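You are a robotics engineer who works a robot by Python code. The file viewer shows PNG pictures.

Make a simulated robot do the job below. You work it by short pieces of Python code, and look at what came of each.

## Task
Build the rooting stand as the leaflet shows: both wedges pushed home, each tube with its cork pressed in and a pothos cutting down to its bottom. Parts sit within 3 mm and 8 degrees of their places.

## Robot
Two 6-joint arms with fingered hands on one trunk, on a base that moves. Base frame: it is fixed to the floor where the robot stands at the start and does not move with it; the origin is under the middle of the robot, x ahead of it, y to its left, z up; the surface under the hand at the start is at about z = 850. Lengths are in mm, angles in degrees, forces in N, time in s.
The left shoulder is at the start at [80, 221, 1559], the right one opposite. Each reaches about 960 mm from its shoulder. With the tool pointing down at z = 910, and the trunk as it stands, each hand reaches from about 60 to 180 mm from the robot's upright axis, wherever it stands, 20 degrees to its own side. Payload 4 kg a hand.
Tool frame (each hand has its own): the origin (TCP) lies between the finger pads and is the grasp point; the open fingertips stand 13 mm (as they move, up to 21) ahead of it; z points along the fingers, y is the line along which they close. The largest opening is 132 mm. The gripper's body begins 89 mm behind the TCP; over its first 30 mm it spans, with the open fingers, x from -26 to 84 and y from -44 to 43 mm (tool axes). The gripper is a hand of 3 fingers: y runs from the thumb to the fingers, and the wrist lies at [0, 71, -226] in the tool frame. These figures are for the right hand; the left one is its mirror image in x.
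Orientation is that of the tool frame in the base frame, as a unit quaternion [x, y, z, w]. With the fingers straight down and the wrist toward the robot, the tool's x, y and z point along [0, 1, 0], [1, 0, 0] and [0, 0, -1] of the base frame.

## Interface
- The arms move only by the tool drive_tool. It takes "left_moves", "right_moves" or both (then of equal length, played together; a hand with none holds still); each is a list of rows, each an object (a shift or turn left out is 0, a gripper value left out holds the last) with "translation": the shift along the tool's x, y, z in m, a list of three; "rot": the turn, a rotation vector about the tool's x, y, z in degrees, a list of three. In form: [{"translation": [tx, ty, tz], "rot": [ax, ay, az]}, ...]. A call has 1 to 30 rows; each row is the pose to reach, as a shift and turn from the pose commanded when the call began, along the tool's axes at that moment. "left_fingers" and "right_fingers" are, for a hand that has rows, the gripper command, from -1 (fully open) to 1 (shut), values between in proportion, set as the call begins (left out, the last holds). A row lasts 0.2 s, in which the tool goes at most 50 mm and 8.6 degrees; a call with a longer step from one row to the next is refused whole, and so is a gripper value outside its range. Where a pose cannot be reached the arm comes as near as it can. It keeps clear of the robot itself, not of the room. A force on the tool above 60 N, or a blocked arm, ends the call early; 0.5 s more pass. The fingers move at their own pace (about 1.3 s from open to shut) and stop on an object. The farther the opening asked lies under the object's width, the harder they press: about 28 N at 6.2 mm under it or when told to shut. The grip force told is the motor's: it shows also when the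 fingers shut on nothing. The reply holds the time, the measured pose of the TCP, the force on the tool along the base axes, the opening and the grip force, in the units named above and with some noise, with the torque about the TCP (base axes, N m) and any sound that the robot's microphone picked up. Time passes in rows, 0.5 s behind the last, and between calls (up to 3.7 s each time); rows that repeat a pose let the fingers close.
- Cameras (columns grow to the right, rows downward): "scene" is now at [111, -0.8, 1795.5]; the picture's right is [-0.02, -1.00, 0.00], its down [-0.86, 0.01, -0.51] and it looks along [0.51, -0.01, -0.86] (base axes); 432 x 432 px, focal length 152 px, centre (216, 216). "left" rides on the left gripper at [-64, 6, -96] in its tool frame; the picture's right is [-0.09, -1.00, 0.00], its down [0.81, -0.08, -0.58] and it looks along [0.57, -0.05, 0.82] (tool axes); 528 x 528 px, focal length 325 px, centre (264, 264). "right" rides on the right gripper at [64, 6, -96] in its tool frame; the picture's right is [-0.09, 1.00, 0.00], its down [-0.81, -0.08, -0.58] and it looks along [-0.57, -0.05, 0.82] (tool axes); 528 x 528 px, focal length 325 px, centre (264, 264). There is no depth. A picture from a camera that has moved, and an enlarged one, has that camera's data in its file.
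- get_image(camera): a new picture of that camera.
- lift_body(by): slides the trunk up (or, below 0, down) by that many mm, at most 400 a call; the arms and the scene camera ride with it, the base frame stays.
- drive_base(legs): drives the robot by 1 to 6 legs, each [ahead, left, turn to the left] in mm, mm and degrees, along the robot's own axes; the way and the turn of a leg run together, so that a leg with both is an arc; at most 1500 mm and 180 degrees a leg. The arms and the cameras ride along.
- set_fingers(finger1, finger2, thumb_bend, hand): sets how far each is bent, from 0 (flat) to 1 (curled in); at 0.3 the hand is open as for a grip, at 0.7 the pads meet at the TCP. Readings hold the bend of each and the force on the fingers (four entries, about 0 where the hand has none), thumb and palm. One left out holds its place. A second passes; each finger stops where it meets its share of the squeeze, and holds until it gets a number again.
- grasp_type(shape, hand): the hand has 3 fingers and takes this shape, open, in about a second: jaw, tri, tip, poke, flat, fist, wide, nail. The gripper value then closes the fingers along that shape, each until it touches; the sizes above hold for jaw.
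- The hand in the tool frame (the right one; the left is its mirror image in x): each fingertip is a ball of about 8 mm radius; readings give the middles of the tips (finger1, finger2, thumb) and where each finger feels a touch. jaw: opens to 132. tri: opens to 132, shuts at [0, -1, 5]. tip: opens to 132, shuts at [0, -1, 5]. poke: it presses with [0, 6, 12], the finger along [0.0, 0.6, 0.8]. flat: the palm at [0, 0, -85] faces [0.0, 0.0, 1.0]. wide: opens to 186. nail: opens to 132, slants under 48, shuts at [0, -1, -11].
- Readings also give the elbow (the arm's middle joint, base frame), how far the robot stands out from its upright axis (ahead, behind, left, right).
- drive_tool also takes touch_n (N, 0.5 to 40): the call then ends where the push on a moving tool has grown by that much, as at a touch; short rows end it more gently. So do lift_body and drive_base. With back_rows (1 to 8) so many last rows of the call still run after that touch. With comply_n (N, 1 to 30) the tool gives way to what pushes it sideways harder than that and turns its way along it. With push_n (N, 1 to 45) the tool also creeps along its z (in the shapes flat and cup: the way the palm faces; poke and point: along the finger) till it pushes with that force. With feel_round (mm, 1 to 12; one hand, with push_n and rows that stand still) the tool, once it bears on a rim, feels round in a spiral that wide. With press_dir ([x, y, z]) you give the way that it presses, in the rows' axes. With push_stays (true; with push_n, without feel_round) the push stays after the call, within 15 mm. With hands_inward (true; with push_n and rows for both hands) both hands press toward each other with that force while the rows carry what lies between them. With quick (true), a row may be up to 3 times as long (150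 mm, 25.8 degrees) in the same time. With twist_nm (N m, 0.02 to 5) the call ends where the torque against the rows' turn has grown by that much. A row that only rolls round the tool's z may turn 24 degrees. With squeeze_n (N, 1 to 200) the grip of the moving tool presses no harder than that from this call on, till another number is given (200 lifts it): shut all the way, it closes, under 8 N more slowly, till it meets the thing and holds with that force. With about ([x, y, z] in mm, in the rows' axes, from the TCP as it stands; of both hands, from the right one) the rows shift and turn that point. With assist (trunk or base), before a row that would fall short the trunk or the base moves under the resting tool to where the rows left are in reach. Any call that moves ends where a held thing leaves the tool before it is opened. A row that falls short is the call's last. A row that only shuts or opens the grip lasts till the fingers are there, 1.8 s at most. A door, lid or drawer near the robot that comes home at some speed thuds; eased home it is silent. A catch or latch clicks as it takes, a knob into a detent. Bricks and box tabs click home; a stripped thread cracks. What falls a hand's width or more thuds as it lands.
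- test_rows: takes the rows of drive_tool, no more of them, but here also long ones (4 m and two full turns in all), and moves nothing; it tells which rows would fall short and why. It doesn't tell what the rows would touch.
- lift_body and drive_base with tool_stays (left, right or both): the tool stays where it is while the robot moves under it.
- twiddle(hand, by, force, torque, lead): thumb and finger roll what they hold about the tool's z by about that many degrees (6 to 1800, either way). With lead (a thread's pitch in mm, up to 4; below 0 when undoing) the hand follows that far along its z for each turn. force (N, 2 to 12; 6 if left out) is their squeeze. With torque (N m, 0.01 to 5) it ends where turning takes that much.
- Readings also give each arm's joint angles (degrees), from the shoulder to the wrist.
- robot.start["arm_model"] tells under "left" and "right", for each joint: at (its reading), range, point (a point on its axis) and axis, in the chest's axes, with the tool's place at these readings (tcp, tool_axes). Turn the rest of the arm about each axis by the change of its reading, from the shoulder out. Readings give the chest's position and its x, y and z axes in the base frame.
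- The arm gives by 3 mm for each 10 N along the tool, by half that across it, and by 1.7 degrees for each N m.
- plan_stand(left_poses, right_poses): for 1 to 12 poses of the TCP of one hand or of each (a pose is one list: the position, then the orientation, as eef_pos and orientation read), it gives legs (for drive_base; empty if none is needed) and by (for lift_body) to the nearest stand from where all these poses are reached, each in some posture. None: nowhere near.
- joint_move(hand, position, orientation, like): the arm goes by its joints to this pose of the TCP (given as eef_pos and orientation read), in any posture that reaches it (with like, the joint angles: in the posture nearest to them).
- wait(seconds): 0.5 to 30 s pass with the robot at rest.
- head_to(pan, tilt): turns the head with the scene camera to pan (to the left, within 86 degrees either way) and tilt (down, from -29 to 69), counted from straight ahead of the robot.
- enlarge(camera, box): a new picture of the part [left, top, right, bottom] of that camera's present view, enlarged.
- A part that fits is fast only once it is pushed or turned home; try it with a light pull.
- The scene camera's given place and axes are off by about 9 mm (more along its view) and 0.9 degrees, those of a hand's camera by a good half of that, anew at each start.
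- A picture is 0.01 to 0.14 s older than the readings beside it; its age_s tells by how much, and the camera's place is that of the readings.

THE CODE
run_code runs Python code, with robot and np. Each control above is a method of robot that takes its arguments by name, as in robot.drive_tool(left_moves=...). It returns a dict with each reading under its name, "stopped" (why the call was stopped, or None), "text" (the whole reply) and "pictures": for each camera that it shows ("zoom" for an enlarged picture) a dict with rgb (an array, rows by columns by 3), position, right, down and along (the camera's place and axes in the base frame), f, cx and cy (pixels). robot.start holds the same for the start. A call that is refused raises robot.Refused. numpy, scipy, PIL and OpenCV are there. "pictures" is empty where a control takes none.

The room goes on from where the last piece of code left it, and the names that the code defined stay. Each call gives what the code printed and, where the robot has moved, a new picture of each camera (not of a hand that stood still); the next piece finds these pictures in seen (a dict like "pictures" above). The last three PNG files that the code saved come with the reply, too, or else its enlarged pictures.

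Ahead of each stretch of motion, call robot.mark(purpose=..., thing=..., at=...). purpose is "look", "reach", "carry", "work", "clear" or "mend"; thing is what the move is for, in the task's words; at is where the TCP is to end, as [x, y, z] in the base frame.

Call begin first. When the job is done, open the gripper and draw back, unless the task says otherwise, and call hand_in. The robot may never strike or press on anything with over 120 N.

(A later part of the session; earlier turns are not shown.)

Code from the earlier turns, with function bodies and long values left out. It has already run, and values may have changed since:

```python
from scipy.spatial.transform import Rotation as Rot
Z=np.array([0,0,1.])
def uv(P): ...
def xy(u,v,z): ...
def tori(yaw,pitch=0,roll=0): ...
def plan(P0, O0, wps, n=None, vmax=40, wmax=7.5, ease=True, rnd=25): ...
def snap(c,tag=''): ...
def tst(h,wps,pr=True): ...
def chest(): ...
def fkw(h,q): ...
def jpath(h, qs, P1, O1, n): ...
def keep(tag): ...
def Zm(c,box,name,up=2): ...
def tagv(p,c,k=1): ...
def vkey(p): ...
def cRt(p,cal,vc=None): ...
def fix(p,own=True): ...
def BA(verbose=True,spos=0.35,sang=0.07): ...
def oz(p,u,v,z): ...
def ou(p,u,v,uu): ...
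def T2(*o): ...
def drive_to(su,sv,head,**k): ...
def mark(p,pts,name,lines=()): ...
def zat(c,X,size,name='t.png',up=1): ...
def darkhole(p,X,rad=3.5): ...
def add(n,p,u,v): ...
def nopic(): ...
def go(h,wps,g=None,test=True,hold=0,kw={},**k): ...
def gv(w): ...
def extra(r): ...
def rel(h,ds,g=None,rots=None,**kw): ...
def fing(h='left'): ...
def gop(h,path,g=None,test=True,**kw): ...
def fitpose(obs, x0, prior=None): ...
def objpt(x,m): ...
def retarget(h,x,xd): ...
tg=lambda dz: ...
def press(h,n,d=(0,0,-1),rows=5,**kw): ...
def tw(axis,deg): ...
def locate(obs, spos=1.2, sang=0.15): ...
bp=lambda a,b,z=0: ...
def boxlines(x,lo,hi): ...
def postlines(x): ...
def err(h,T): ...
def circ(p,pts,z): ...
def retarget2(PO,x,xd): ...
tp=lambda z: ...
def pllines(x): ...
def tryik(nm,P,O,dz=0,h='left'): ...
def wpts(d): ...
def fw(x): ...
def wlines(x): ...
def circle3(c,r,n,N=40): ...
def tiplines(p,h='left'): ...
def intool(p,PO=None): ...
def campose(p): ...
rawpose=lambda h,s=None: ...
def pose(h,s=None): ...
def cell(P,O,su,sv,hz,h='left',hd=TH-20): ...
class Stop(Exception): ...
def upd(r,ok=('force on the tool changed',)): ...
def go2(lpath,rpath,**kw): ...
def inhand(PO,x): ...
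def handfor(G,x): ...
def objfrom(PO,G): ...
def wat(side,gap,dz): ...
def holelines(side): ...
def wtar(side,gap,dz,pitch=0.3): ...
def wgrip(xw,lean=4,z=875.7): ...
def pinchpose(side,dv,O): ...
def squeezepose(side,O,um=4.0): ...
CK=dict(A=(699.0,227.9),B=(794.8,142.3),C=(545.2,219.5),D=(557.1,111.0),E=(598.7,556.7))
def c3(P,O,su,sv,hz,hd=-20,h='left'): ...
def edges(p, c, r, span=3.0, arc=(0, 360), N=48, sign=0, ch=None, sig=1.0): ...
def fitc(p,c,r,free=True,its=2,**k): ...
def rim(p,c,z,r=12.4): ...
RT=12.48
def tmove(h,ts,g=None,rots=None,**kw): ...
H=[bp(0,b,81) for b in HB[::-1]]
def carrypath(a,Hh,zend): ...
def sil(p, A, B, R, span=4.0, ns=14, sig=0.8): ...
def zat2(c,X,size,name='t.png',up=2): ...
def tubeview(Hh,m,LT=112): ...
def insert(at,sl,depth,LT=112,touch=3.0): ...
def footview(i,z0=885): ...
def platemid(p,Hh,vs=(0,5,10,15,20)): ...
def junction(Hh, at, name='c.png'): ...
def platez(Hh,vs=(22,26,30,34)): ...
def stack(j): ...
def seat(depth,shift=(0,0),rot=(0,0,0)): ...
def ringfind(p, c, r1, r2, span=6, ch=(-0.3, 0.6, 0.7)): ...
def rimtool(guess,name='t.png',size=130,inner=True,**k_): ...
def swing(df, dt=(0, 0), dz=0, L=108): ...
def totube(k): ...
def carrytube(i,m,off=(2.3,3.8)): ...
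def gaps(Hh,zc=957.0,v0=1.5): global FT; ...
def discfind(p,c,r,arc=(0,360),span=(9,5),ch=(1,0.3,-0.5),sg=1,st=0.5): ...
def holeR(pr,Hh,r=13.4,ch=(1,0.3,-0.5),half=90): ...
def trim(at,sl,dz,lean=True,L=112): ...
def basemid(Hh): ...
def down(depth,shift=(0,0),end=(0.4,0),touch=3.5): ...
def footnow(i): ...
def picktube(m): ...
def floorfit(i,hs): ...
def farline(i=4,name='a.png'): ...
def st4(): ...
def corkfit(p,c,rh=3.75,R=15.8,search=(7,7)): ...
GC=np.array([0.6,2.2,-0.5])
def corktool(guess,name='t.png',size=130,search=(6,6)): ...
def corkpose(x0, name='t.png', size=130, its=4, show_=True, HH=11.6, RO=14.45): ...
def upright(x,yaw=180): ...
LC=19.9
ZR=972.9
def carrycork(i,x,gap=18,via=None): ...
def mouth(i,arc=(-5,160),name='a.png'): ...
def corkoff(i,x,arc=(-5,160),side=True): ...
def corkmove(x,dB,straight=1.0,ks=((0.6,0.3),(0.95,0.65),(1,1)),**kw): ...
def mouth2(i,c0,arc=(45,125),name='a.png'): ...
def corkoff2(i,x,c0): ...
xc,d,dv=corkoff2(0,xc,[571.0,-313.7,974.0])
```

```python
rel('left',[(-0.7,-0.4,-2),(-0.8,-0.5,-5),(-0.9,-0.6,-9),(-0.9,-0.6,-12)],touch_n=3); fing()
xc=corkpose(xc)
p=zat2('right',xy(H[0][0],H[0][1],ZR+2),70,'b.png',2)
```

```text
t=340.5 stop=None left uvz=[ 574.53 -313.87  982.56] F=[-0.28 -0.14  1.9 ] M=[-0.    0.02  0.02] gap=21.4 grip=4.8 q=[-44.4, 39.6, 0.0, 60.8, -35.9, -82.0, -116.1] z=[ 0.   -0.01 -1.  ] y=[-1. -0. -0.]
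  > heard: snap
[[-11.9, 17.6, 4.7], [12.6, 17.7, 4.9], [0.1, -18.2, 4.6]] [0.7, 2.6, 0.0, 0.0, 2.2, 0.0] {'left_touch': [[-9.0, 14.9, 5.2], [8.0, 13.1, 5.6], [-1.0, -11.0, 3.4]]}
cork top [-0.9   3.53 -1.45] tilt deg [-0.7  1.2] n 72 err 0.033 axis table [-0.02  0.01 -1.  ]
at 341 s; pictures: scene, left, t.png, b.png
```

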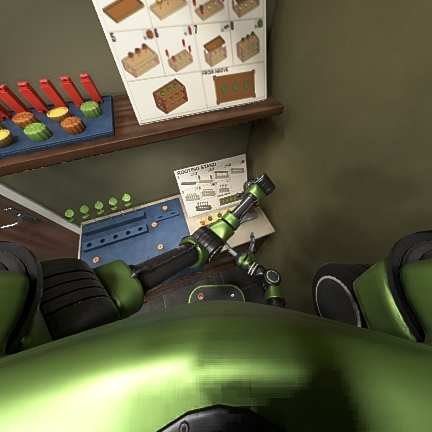

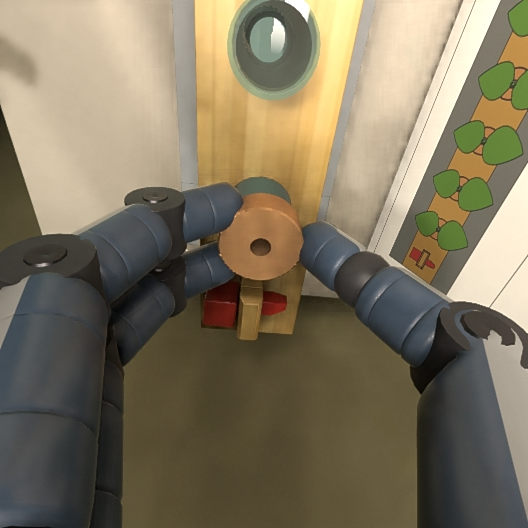

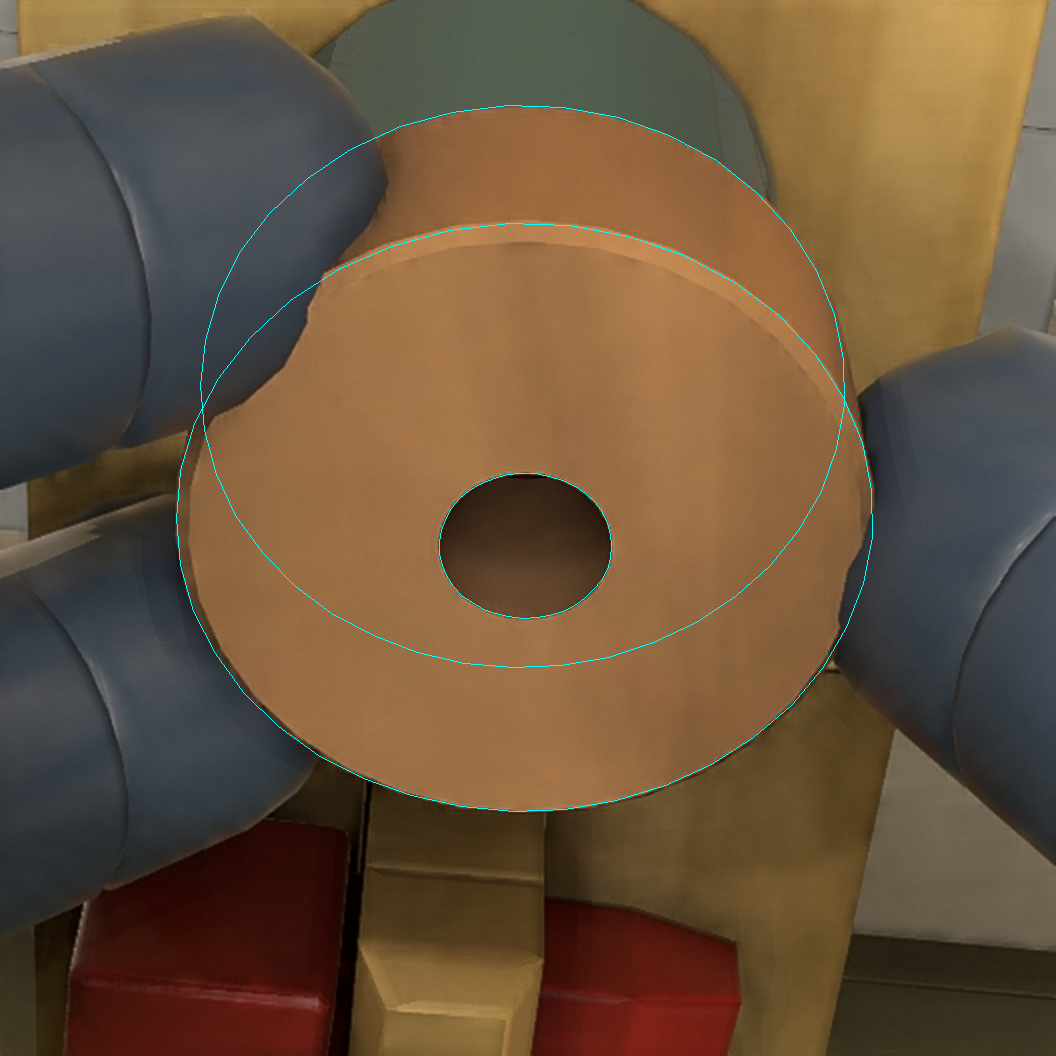

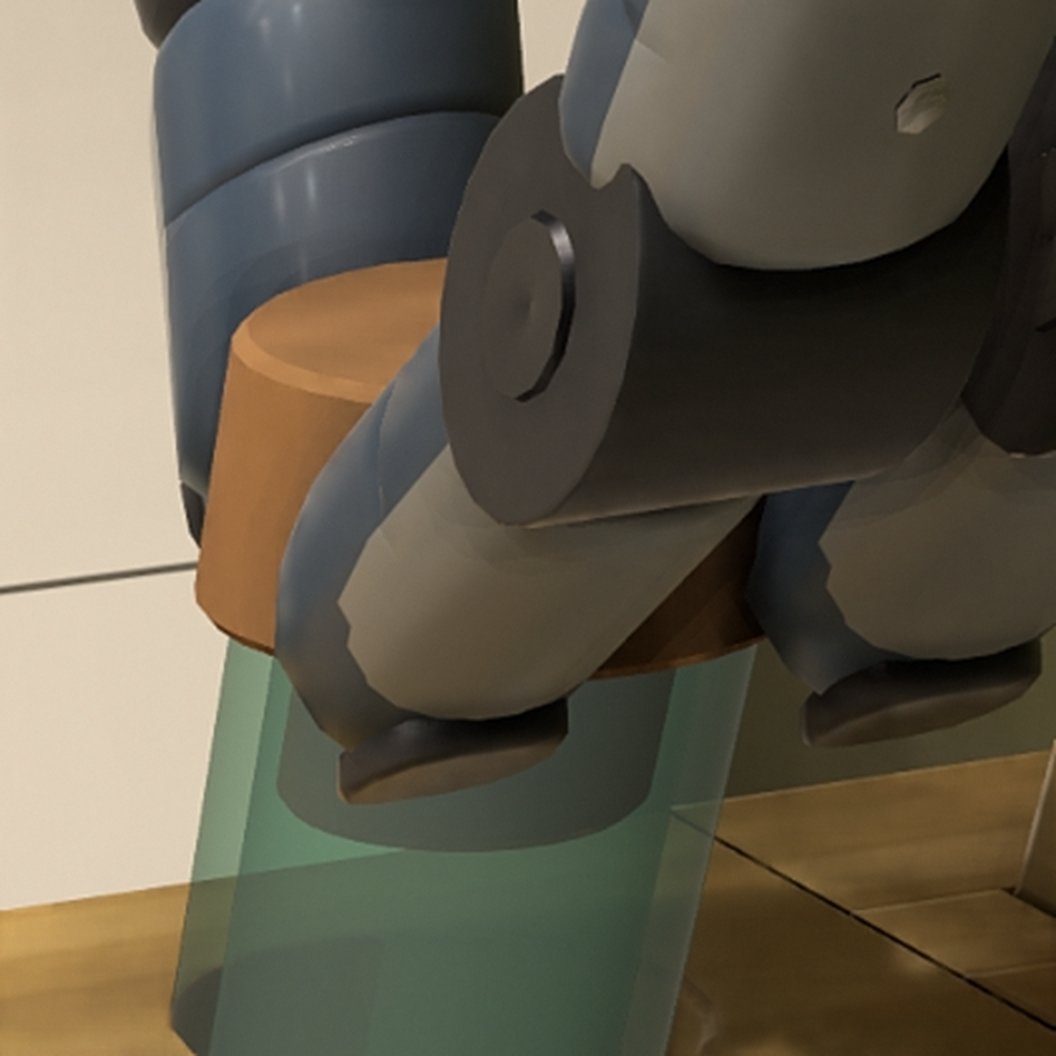

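```python
robot.mark(purpose='work',thing='cork',at=xy(574.5,-314,983).tolist())
pa=zat2('right',xy(H[0][0],H[0][1],915),170,'a.png',2)
rel('left',[(0,0,2),(0,0,4)]); fing()
pb=zat2('right',xy(H[0][0],H[0][1],915),170,'c.png',2)
p=zat2('right',xy(H[0][0],H[0][1],ZR+2),70,'b.png',2)
```

```text
t=341.6 stop=None left uvz=[ 573.07 -314.31  988.85] F=[ 0.73 -0.21  0.2 ] M=[ 0.01  0.02 -0.01] gap=20.1 grip=1.5 q=[-44.5, 39.4, 0.0, 61.9, -35.9, -82.7, -116.6] z=[ 0. -0. -1.] y=[-1. -0. -0.]
[[-11.5, 17.7, 5.5], [12.1, 17.8, 6.9], [-0.3, -18.4, 3.6]] [0.4, 1.4, 0.0, 0.0, 1.2, 0.0] {'left_touch': [[-7.9, 15.3, 4.6], [6.9, 13.8, 5.9], [-1.6, -11.0, 4.3]]}
at 342 s; pictures: scene, left, a.png, c.png, b.png
```

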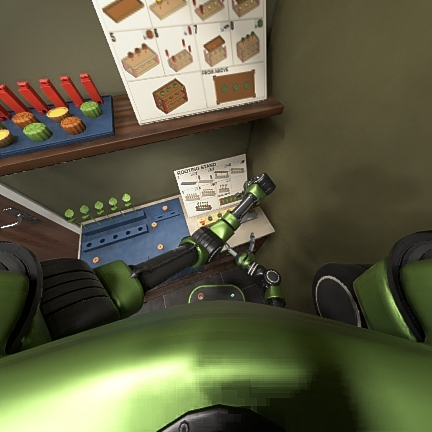

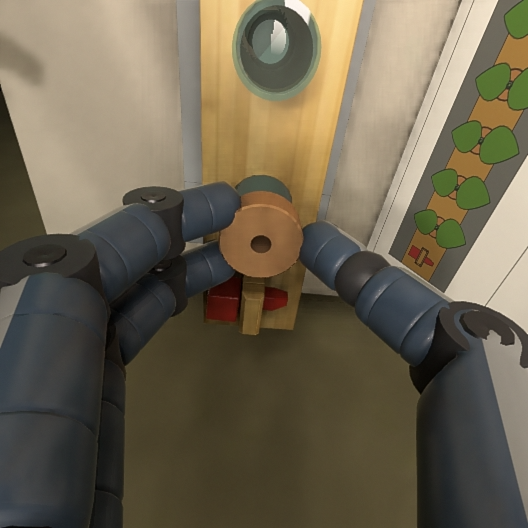

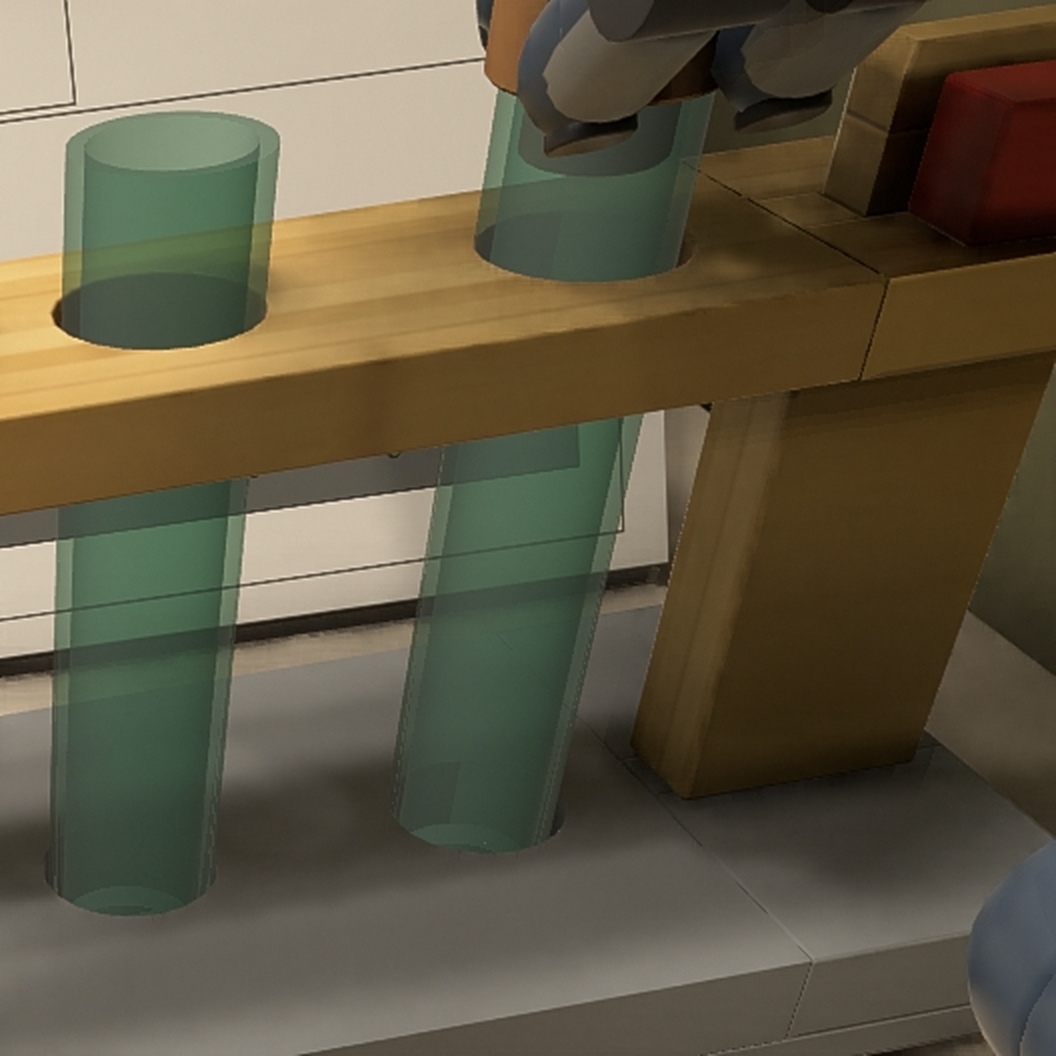

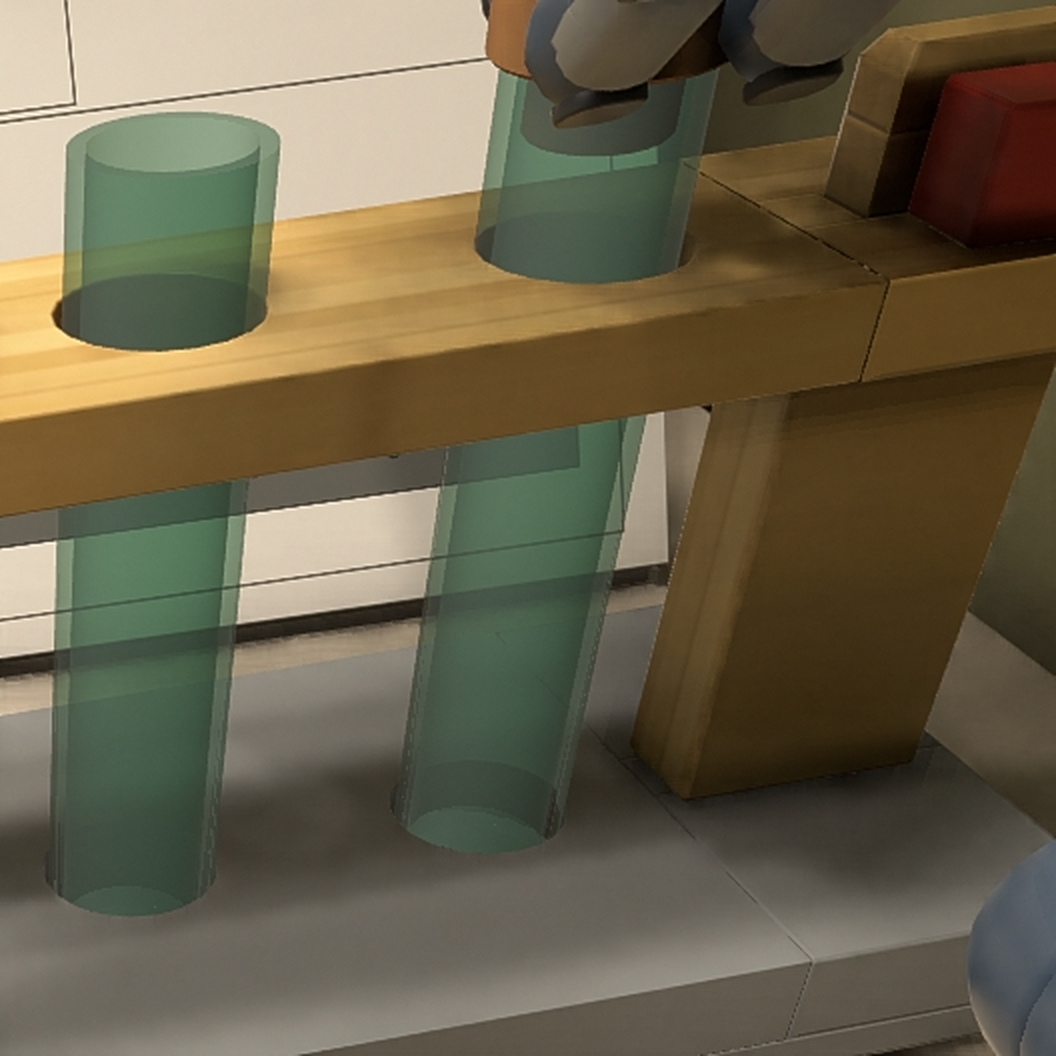

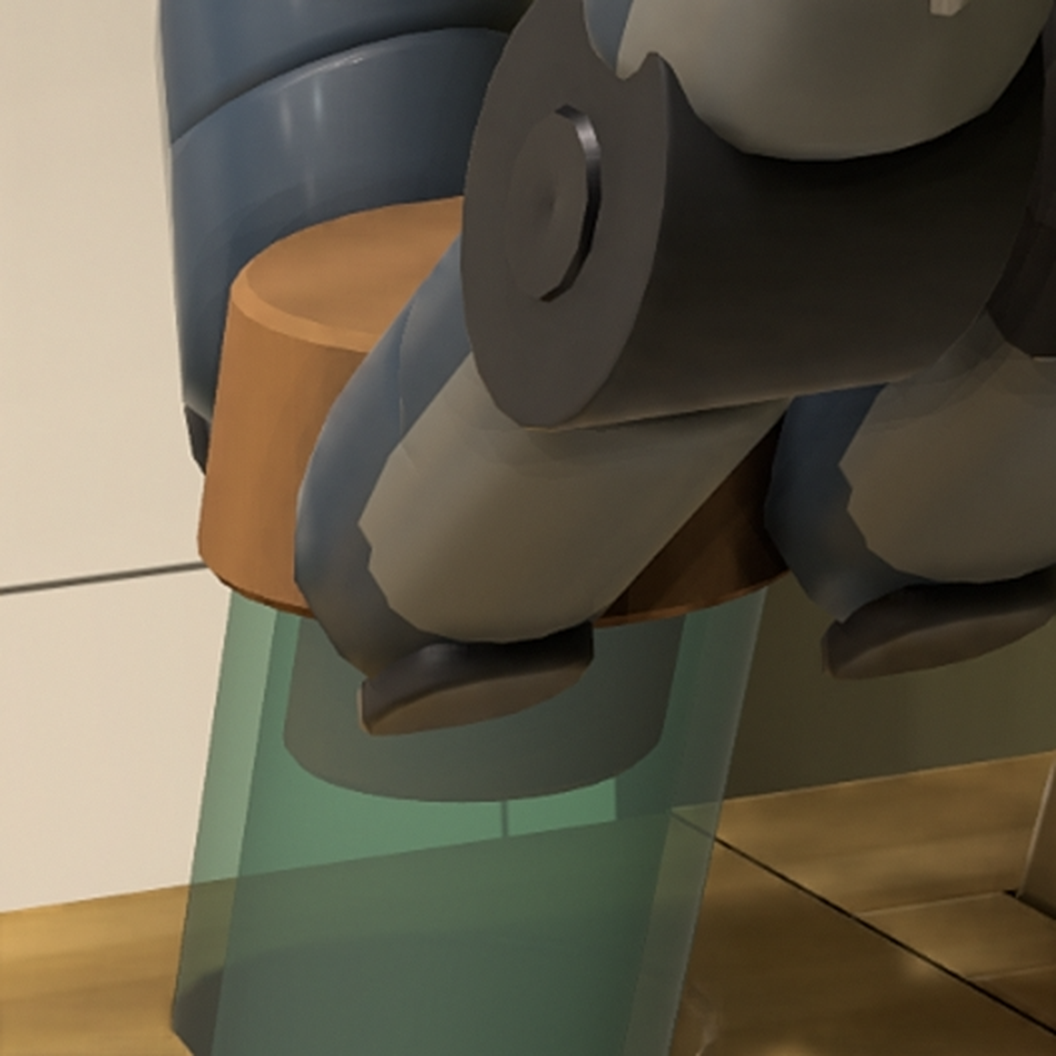

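```python
def tocork(k,yaw,back=True):
    if back: rel('left',[(0,0,-2.5),(0,0,-4.5)])
    P0,O0=pose('left'); a=uv(P0); t=np.array(CK[k])+(2.5,1.0)
    robot.mark(purpose='clear',thing='cork',at=xy(a[0],a[1],1010).tolist())
    rel('left',[(0,0,0)],g=gv(44))
    robot.mark(purpose='reach',thing='cork',at=xy(t[0],t[1],880).tolist())
    mid=-180+(yaw+180)*0.5
    wps=[(xy(a[0],a[1],1010),O0),(xy(a[0],a[1]+30,1018),tori(-179.5)),(xy(a[0]+(t[0]-a[0])*0.35,min(t[1]-70,10),1012),tori(mid)),(xy(t[0],t[1]-8,955),tori(yaw)),(xy(t[0],t[1],932),tori(yaw)),(xy(t[0],t[1],915),tori(yaw))]
    gop('left',plan(P0,O0,wps,rnd=12,vmax=44))
    P0,O0=pose('left'); mc,c,e,p=corktool(O0.T@(xy(*CK[k],879.6)-P0),search=(9,9)); print(mc,c,e); return mc
def pickcork(mc):
    d=mc-GC
    tmove('left',[d*[.6,.6,.25],d*[.92,.92,.6],d*[1,1,.87],d*[1,1,1.0]])
    mc,c,e,p=corktool(GC); print(mc,c,e)
    if abs(mc[0]-GC[0])>1.5 or abs(mc[1]-GC[1])>2.0 or abs(mc[2]-GC[2])>2.4:
        tmove('left',[(mc-GC)*0.8]); mc,c,e,p=corktool(GC); print(mc,c,e)
    if abs(mc[0]-GC[0])>1.8 or abs(mc[1]-GC[1])>2.3 or abs(mc[2]-GC[2])>2.8: raise Stop('off centre')
    tmove('left',[(0,0,0)],g=gv(19.5)); fing()
    mc,c,e,p=corktool(mc+[0,1.5,0]); return corkpose(np.r_[mc,0,-0.03],its=5)
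GC=np.array([0.0,2.8,-0.5])
mc=tocork('C',-165)
p=zat2('right',xy(H[0][0],H[0][1],930),200,'b.png',2)
```

```text
t=342.6 stop=None left uvz=[ 574.52 -313.23  985.07] F=[-0.46 -0.36  2.  ] M=[-0.01  0.01 -0.02] gap=20.2 grip=3.2 q=[-44.5, 39.4, 0.0, 61.3, -35.9, -82.2, -116.2] z=[ 0. -0. -1.] y=[-1. -0. -0.]
t=343.8 stop=None left uvz=[ 573.44 -313.54  983.62] F=[ 1.41 -0.02  0.2 ] M=[-0.03 -0.02  0.01] gap=44.1 grip=0.0 q=[-44.5, 39.4, 0.0, 61.1, -35.9, -82.1, -116.2] z=[ 0. -0. -1.] y=[-1. -0. -0.]
t=347.6 stop=None left uvz=[550.55 219.87 918.75] F=[0.28 0.14 0.6 ] M=[0.02 0.01 0.03] gap=44.4 grip=0.0 q=[10.9, -20.1, 0.0, 126.3, -16.4, -69.3, -155.2] z=[ 0.01  0.   -1.  ] y=[-0.97 -0.26 -0.01]
[-1.36  5.74 38.96] [544.91 219.75 879.75] 0.01
at 348 s; pictures: scene, left, t.png, b.png
```

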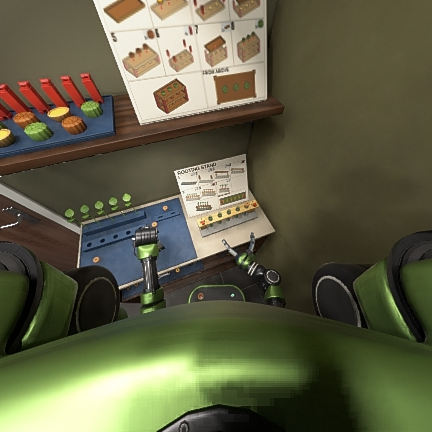

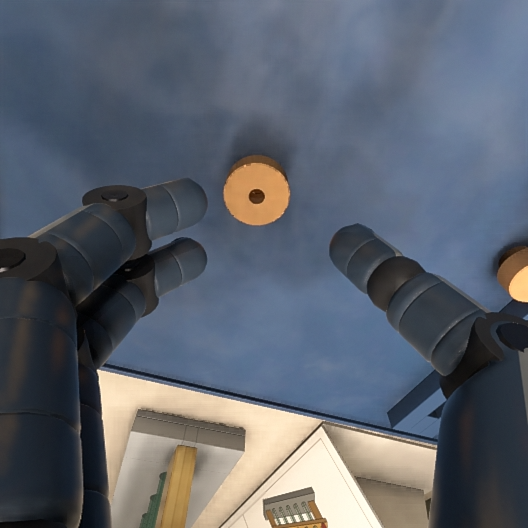

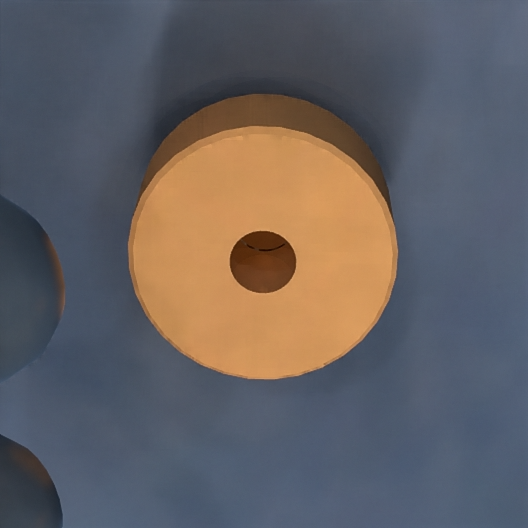

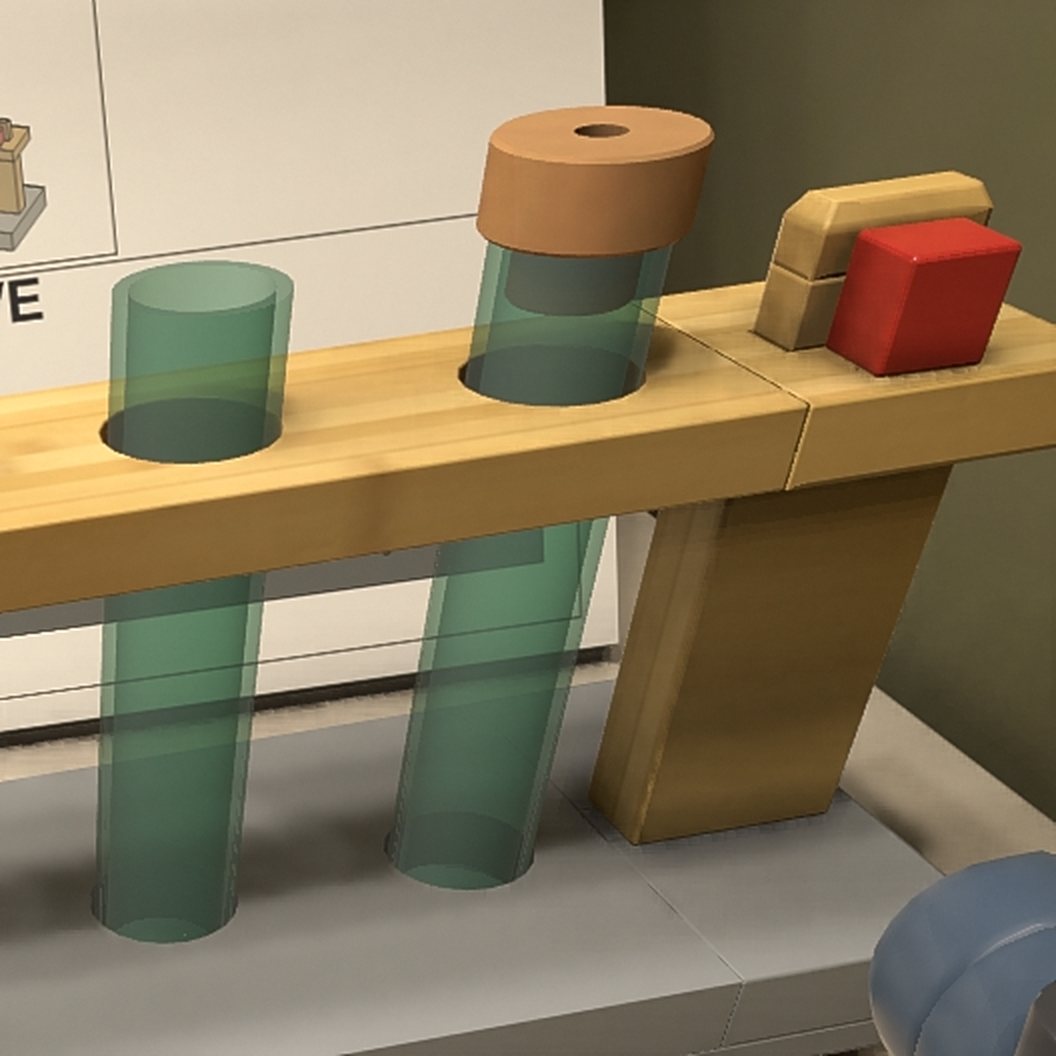

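```python
xc=pickcork(mc)
```

```text
t=349.5 stop=None left uvz=[546.51 219.28 879.31] F=[0.09 0.82 0.8 ] M=[ 0.02 -0.01 -0.02] gap=44.4 grip=0.0 q=[10.9, -21.8, 0.0, 120.7, -17.4, -62.2, -152.7] z=[ 0.01 -0.   -1.  ] y=[-0.97 -0.26 -0.01]
[ 0.52  0.38 -1.86] [546.26 218.68 881.17] 0.0
t=350.0 stop=None left uvz=[547.63 221.03 879.27] F=[ 0.21 -0.07  0.4 ] M=[-0.04  0.02 -0.01] gap=44.4 grip=0.1 q=[10.9, -21.6, 0.0, 120.7, -17.4, -62.4, -152.8] z=[ 0.01  0.   -1.  ] y=[-0.97 -0.26 -0.01]
[-0.26  1.38 -1.29] [546.23 220.92 880.55] 0.0
t=351.4 stop=None left uvz=[547.72 220.95 879.26] F=[-0.27 -0.24 -0.4 ] M=[ 0.03 -0.02  0.04] gap=19.5 grip=6.2 q=[10.9, -21.6, 0.0, 120.7, -17.4, -62.4, -152.8] z=[ 0.01  0.   -1.  ] y=[-0.97 -0.26 -0.01]
[[-11.8, 15.4, 3.7], [12.5, 15.0, 3.8], [0.2, -15.7, 2.3]] [4.4, 4.7, 0.0, 0.0, 7.9, 0.0] {'left_touch': [[-10.2, 12.8, 3.6], [10.0, 12.7, 4.1], [0.0, -9.3, 2.7]]}
cork top [ 0.07  5.22 -2.43] tilt deg [ 0.1 -3.3] n 71 err 0.018 axis table [ 0.06  0.01 -1.  ]
at 351 s; pictures: scene, left, t.png
```

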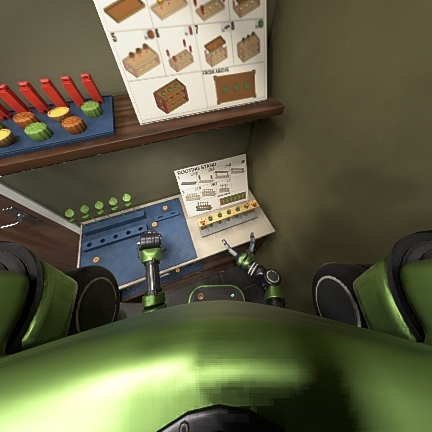

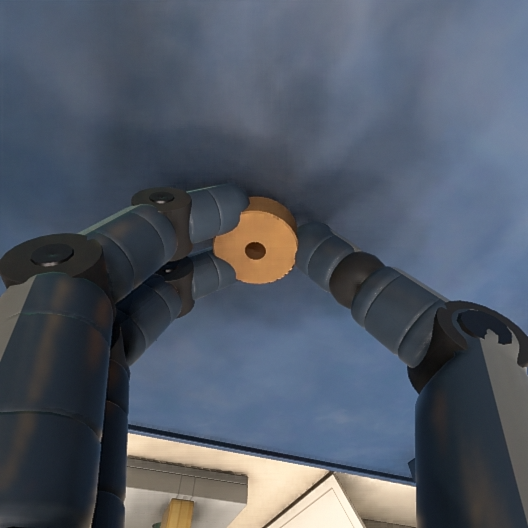

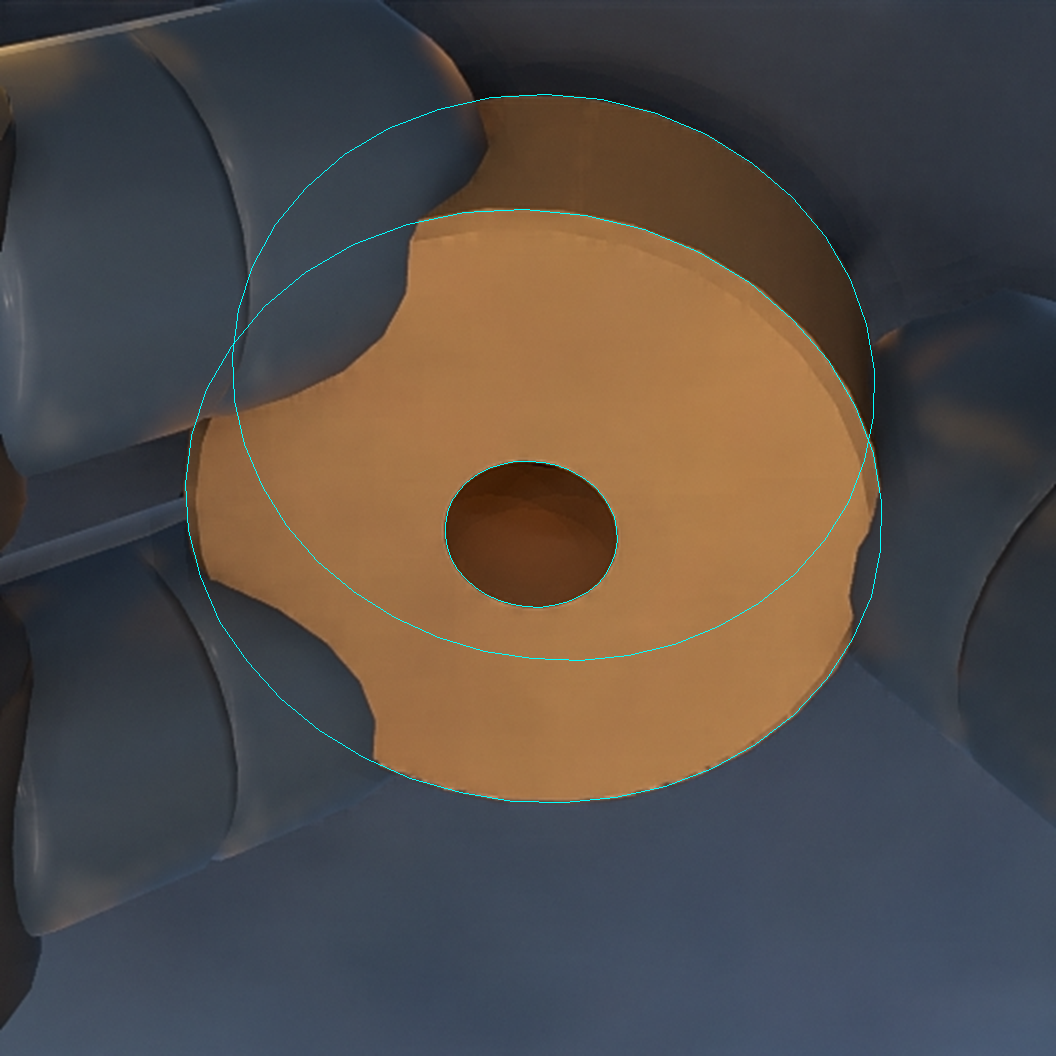

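```python
def carrycork(i,x,gap=18,via=None,off=(0,1.0)):
    P0,O0=pose('left'); a=uv(P0); O=tori(180); T=uv(xy(H[i][0]+off[0],H[i][1]+off[1],974+LC+gap)-O@np.array([-0.3,3.8,-1]))
    robot.mark(purpose='carry',thing='cork',at=xy(T[0],T[1],T[2]-gap-8).tolist())
    wps=[(xy(a[0],a[1],a[2]+35),O0)]+(via or [])+[(xy(T[0]+(a[0]-T[0])*0.15,30,1022),tori(-176)),(xy(T[0],T[1]+25,1030),O),(xy(T[0],T[1],T[2]+14),O),(xy(*T),O)]
    path=[(P0+[0,0,5],O0)]+plan(P0+[0,0,5],O0,wps,rnd=12,vmax=44)
    gop('left',path); fing()
    mc,c,e,p=corktool([0,3.8,-1]); return np.r_[mc,0,0]
xc=carrycork(1,xc)
xc,d,ax=corkoff(1,xc)
```

```text
t=356.0 stop=None left uvz=[ 573.8  -258.61 1010.16] F=[0.89 0.12 0.  ] M=[ 0.02  0.02 -0.01] gap=19.4 grip=0.6 q=[-41.8, 31.8, 0.0, 78.7, -34.3, -89.5, -124.3] z=[-0.01  0.   -1.  ] y=[-1.   -0.    0.01]
[[-11.6, 17.6, 5.4], [12.1, 17.1, 5.3], [-0.1, -17.9, 3.5]] [0.4, 0.4, 0.0, 0.0, 0.7, 0.0] {'left_touch': [[-8.5, 14.1, 4.9], [9.3, 13.7, 4.4], [-0.6, -10.0, 4.1]]}
cork top [0.   4.27 1.  ] tilt deg [ 0.6 -1.3] n 72 err 0.032 axis table [ 0.01 -0.01 -1.  ]
mouth [ 568.66 -259.16  972.96] 0.02 shank end off mouth [ 1.16  0.37 16.33]
n [ 0.34  0.94 -0.  ] side view: shank-tube 1.7 1.8 scale 1.004 1.051 left cam says 0.74
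at 356 s; pictures: scene, left, t.png, a.png, b.png
```

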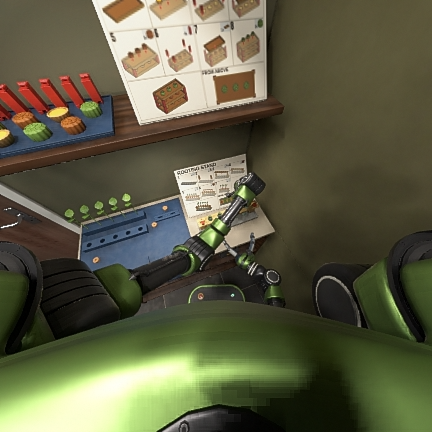

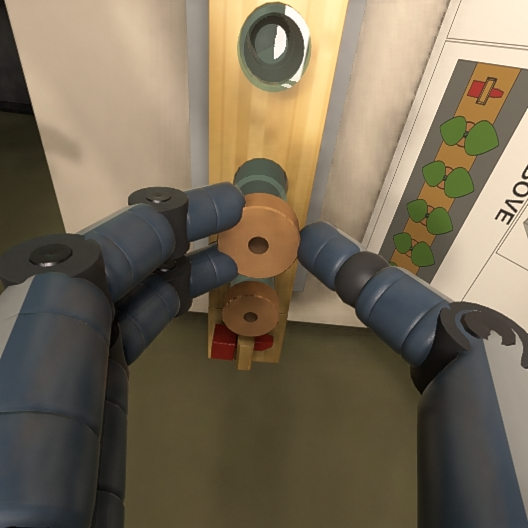

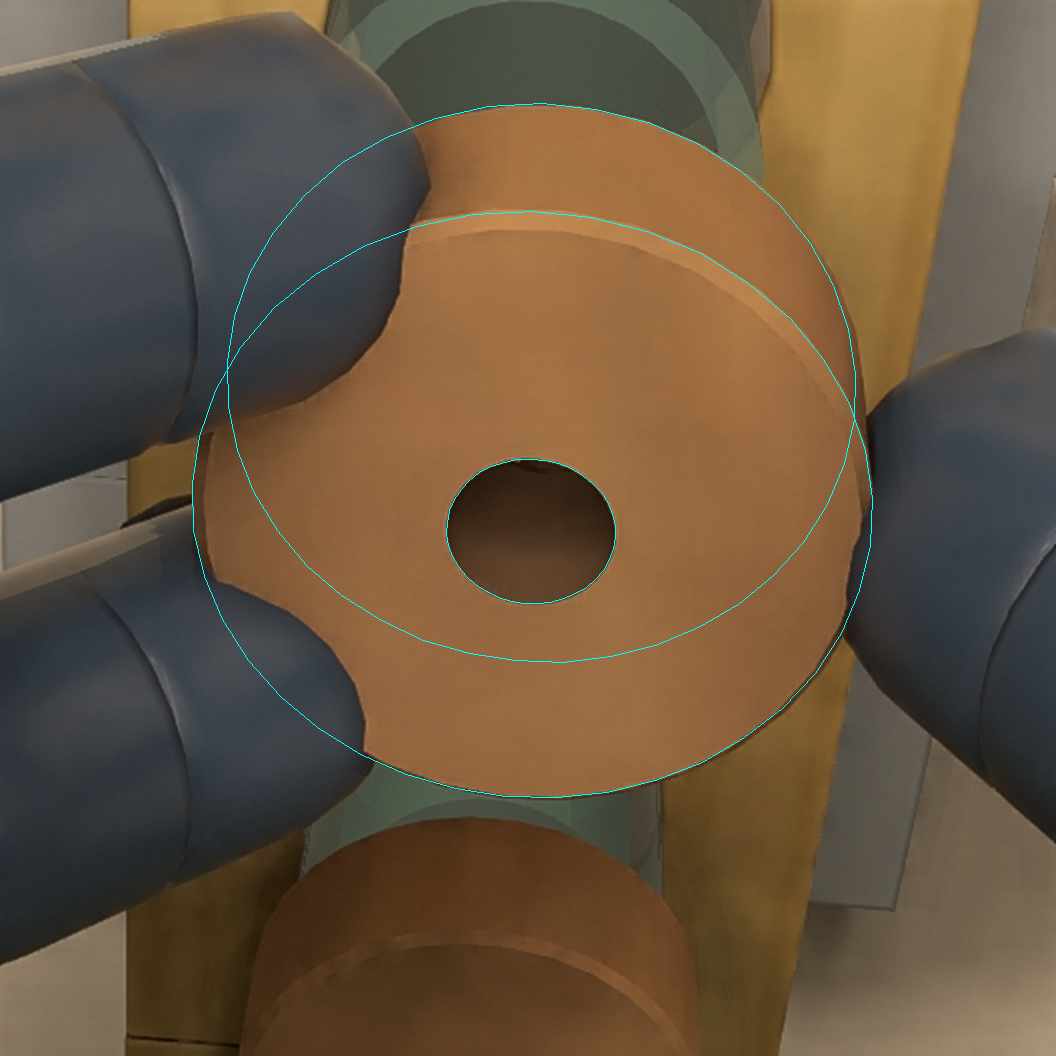

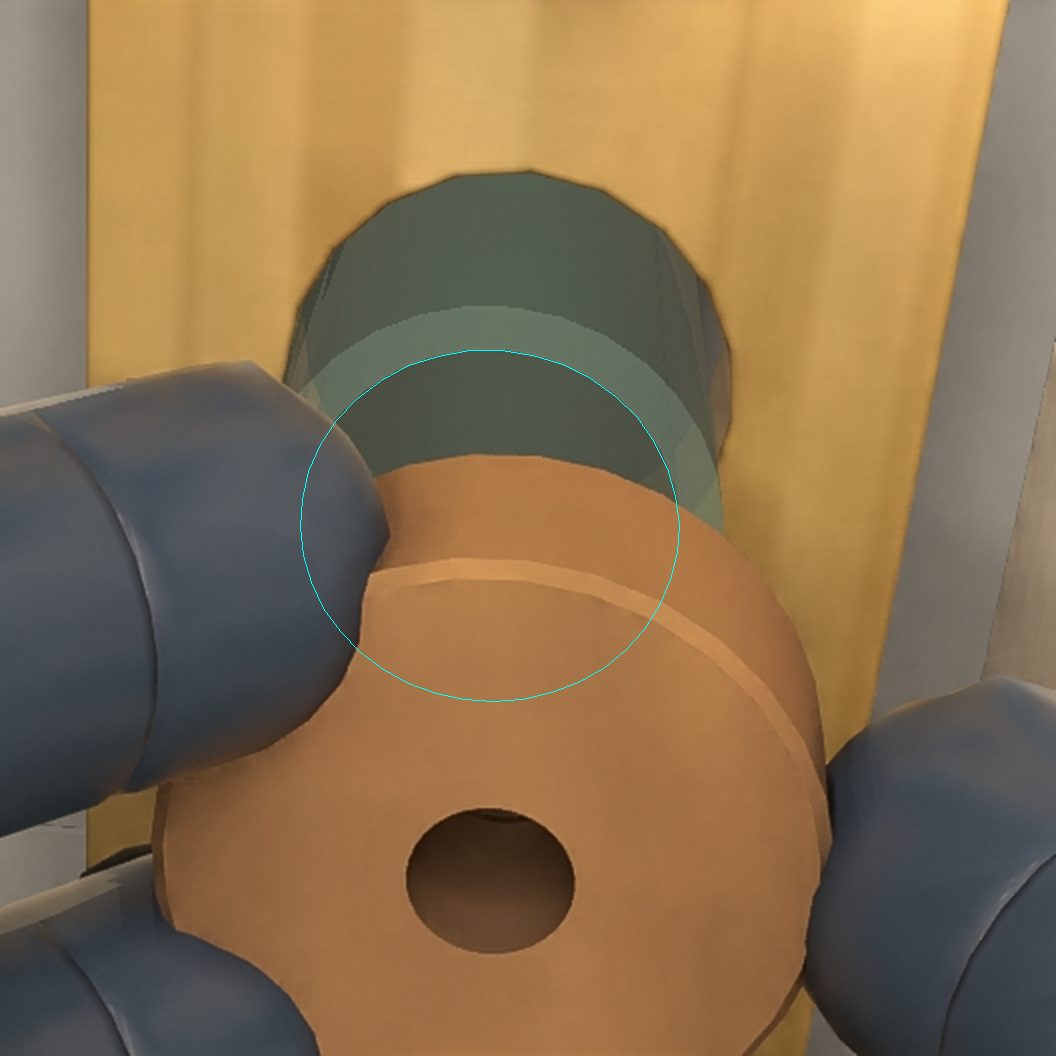

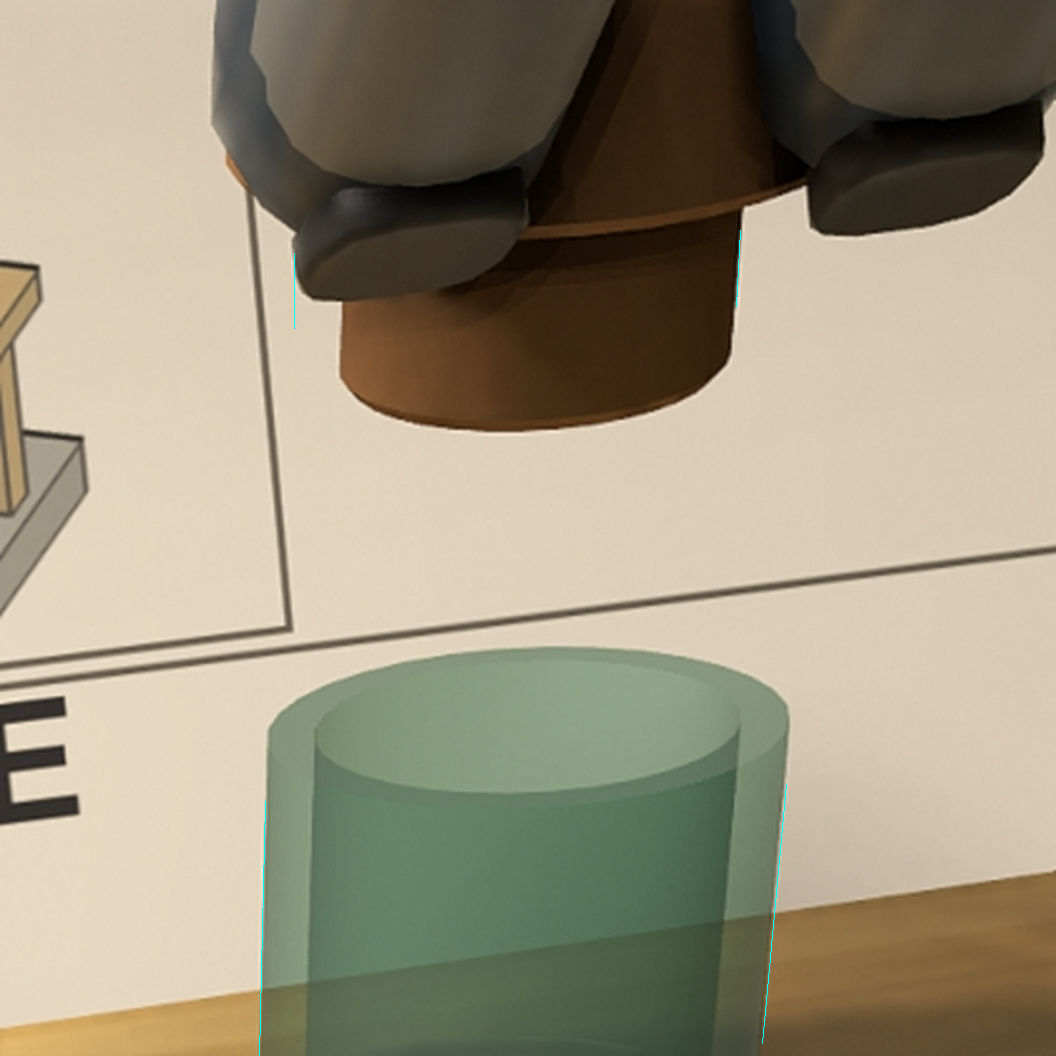

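```python
c1=[568.7,-259.2,973.5]
rel('left',[(-0.5,-0.3,-3),(-0.9,-0.5,-7),(-0.9,-0.5,-10)],g=gv(16)); fing()
def corkoff2(i,x,c0):
    mc,c,e,p=corktool(x[:3]); x=corkpose(np.r_[mc,x[3:]]); P0,O0=pose('left'); a=np.array([x[3],x[4],1.]); a/=np.linalg.norm(a)
    B=uv(P0+O0@(x[:3]+LC*a)); c,e=mouth2(i,c0); d=B-c; print('mouth',c.round(2),round(e,2),'shank end off mouth',d.round(2))
    p=zat2('right',xy(H[i][0],H[i][1],ZR+d[2]/2),70,'b.png',2)
    n,o0,o1,k,L=sil(p,np.r_[H[i][:2],958],np.r_[H[i][:2],970],RT,span=4,sig=1.2,ns=14); t=o1
    n,s0,s1,k2,L2=sil(p,np.r_[H[i][:2],ZR+d[2]+0.3],np.r_[H[i][:2],ZR+d[2]+2.0],9.0,span=4,sig=1.2,ns=8)
    mark(p,[],'b.png',L+L2); s=(s0+s1)/2-t; print('n',n.round(2),'side view: shank-tube',round(s,2),'scale',round(k,3),round(k2,3),'left cam says',round(n[:2]@d[:2],2),'-> dv',round((s-n[0]*d[0])/n[1],2))
    return x,d,(s-n[0]*d[0])/n[1]
xc,d,dv=corkoff2(1,xc,c1)
```

```text
t=357.2 stop=None left uvz=[ 573.5  -258.08  999.52] F=[-0.45  1.15 -0.2 ] M=[-0.01 -0.01 -0.01] gap=17.6 grip=8.5 q=[-42.0, 31.4, 0.0, 77.6, -34.4, -88.3, -123.3] z=[-0.01  0.   -1.  ] y=[-1.   -0.    0.01]
[[-12.4, 16.4, 4.5], [12.3, 16.3, 5.2], [-0.1, -15.6, 2.2]] [3.9, 4.6, 0.0, 0.1, 7.8, 0.0] {'left_touch': [[-9.1, 13.8, 7.1], [9.2, 14.3, 7.0], [0.5, -9.1, 2.6]]}
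cork top [-0.05  5.27  0.28] tilt deg [ 0.5 -2.6] n 70 err 0.03 axis table [ 0.04 -0.01 -1.  ]
mouth [ 569.87 -258.28  973.5 ] 0.02 shank end off mouth [-0.93  0.1   5.9 ]
n [ 0.34  0.94 -0.  ] side view: shank-tube -0.4 scale 0.997 0.997 left cam says -0.22 -> dv -0.09
at 357 s; pictures: scene, left, t.png, a.png, b.png
```

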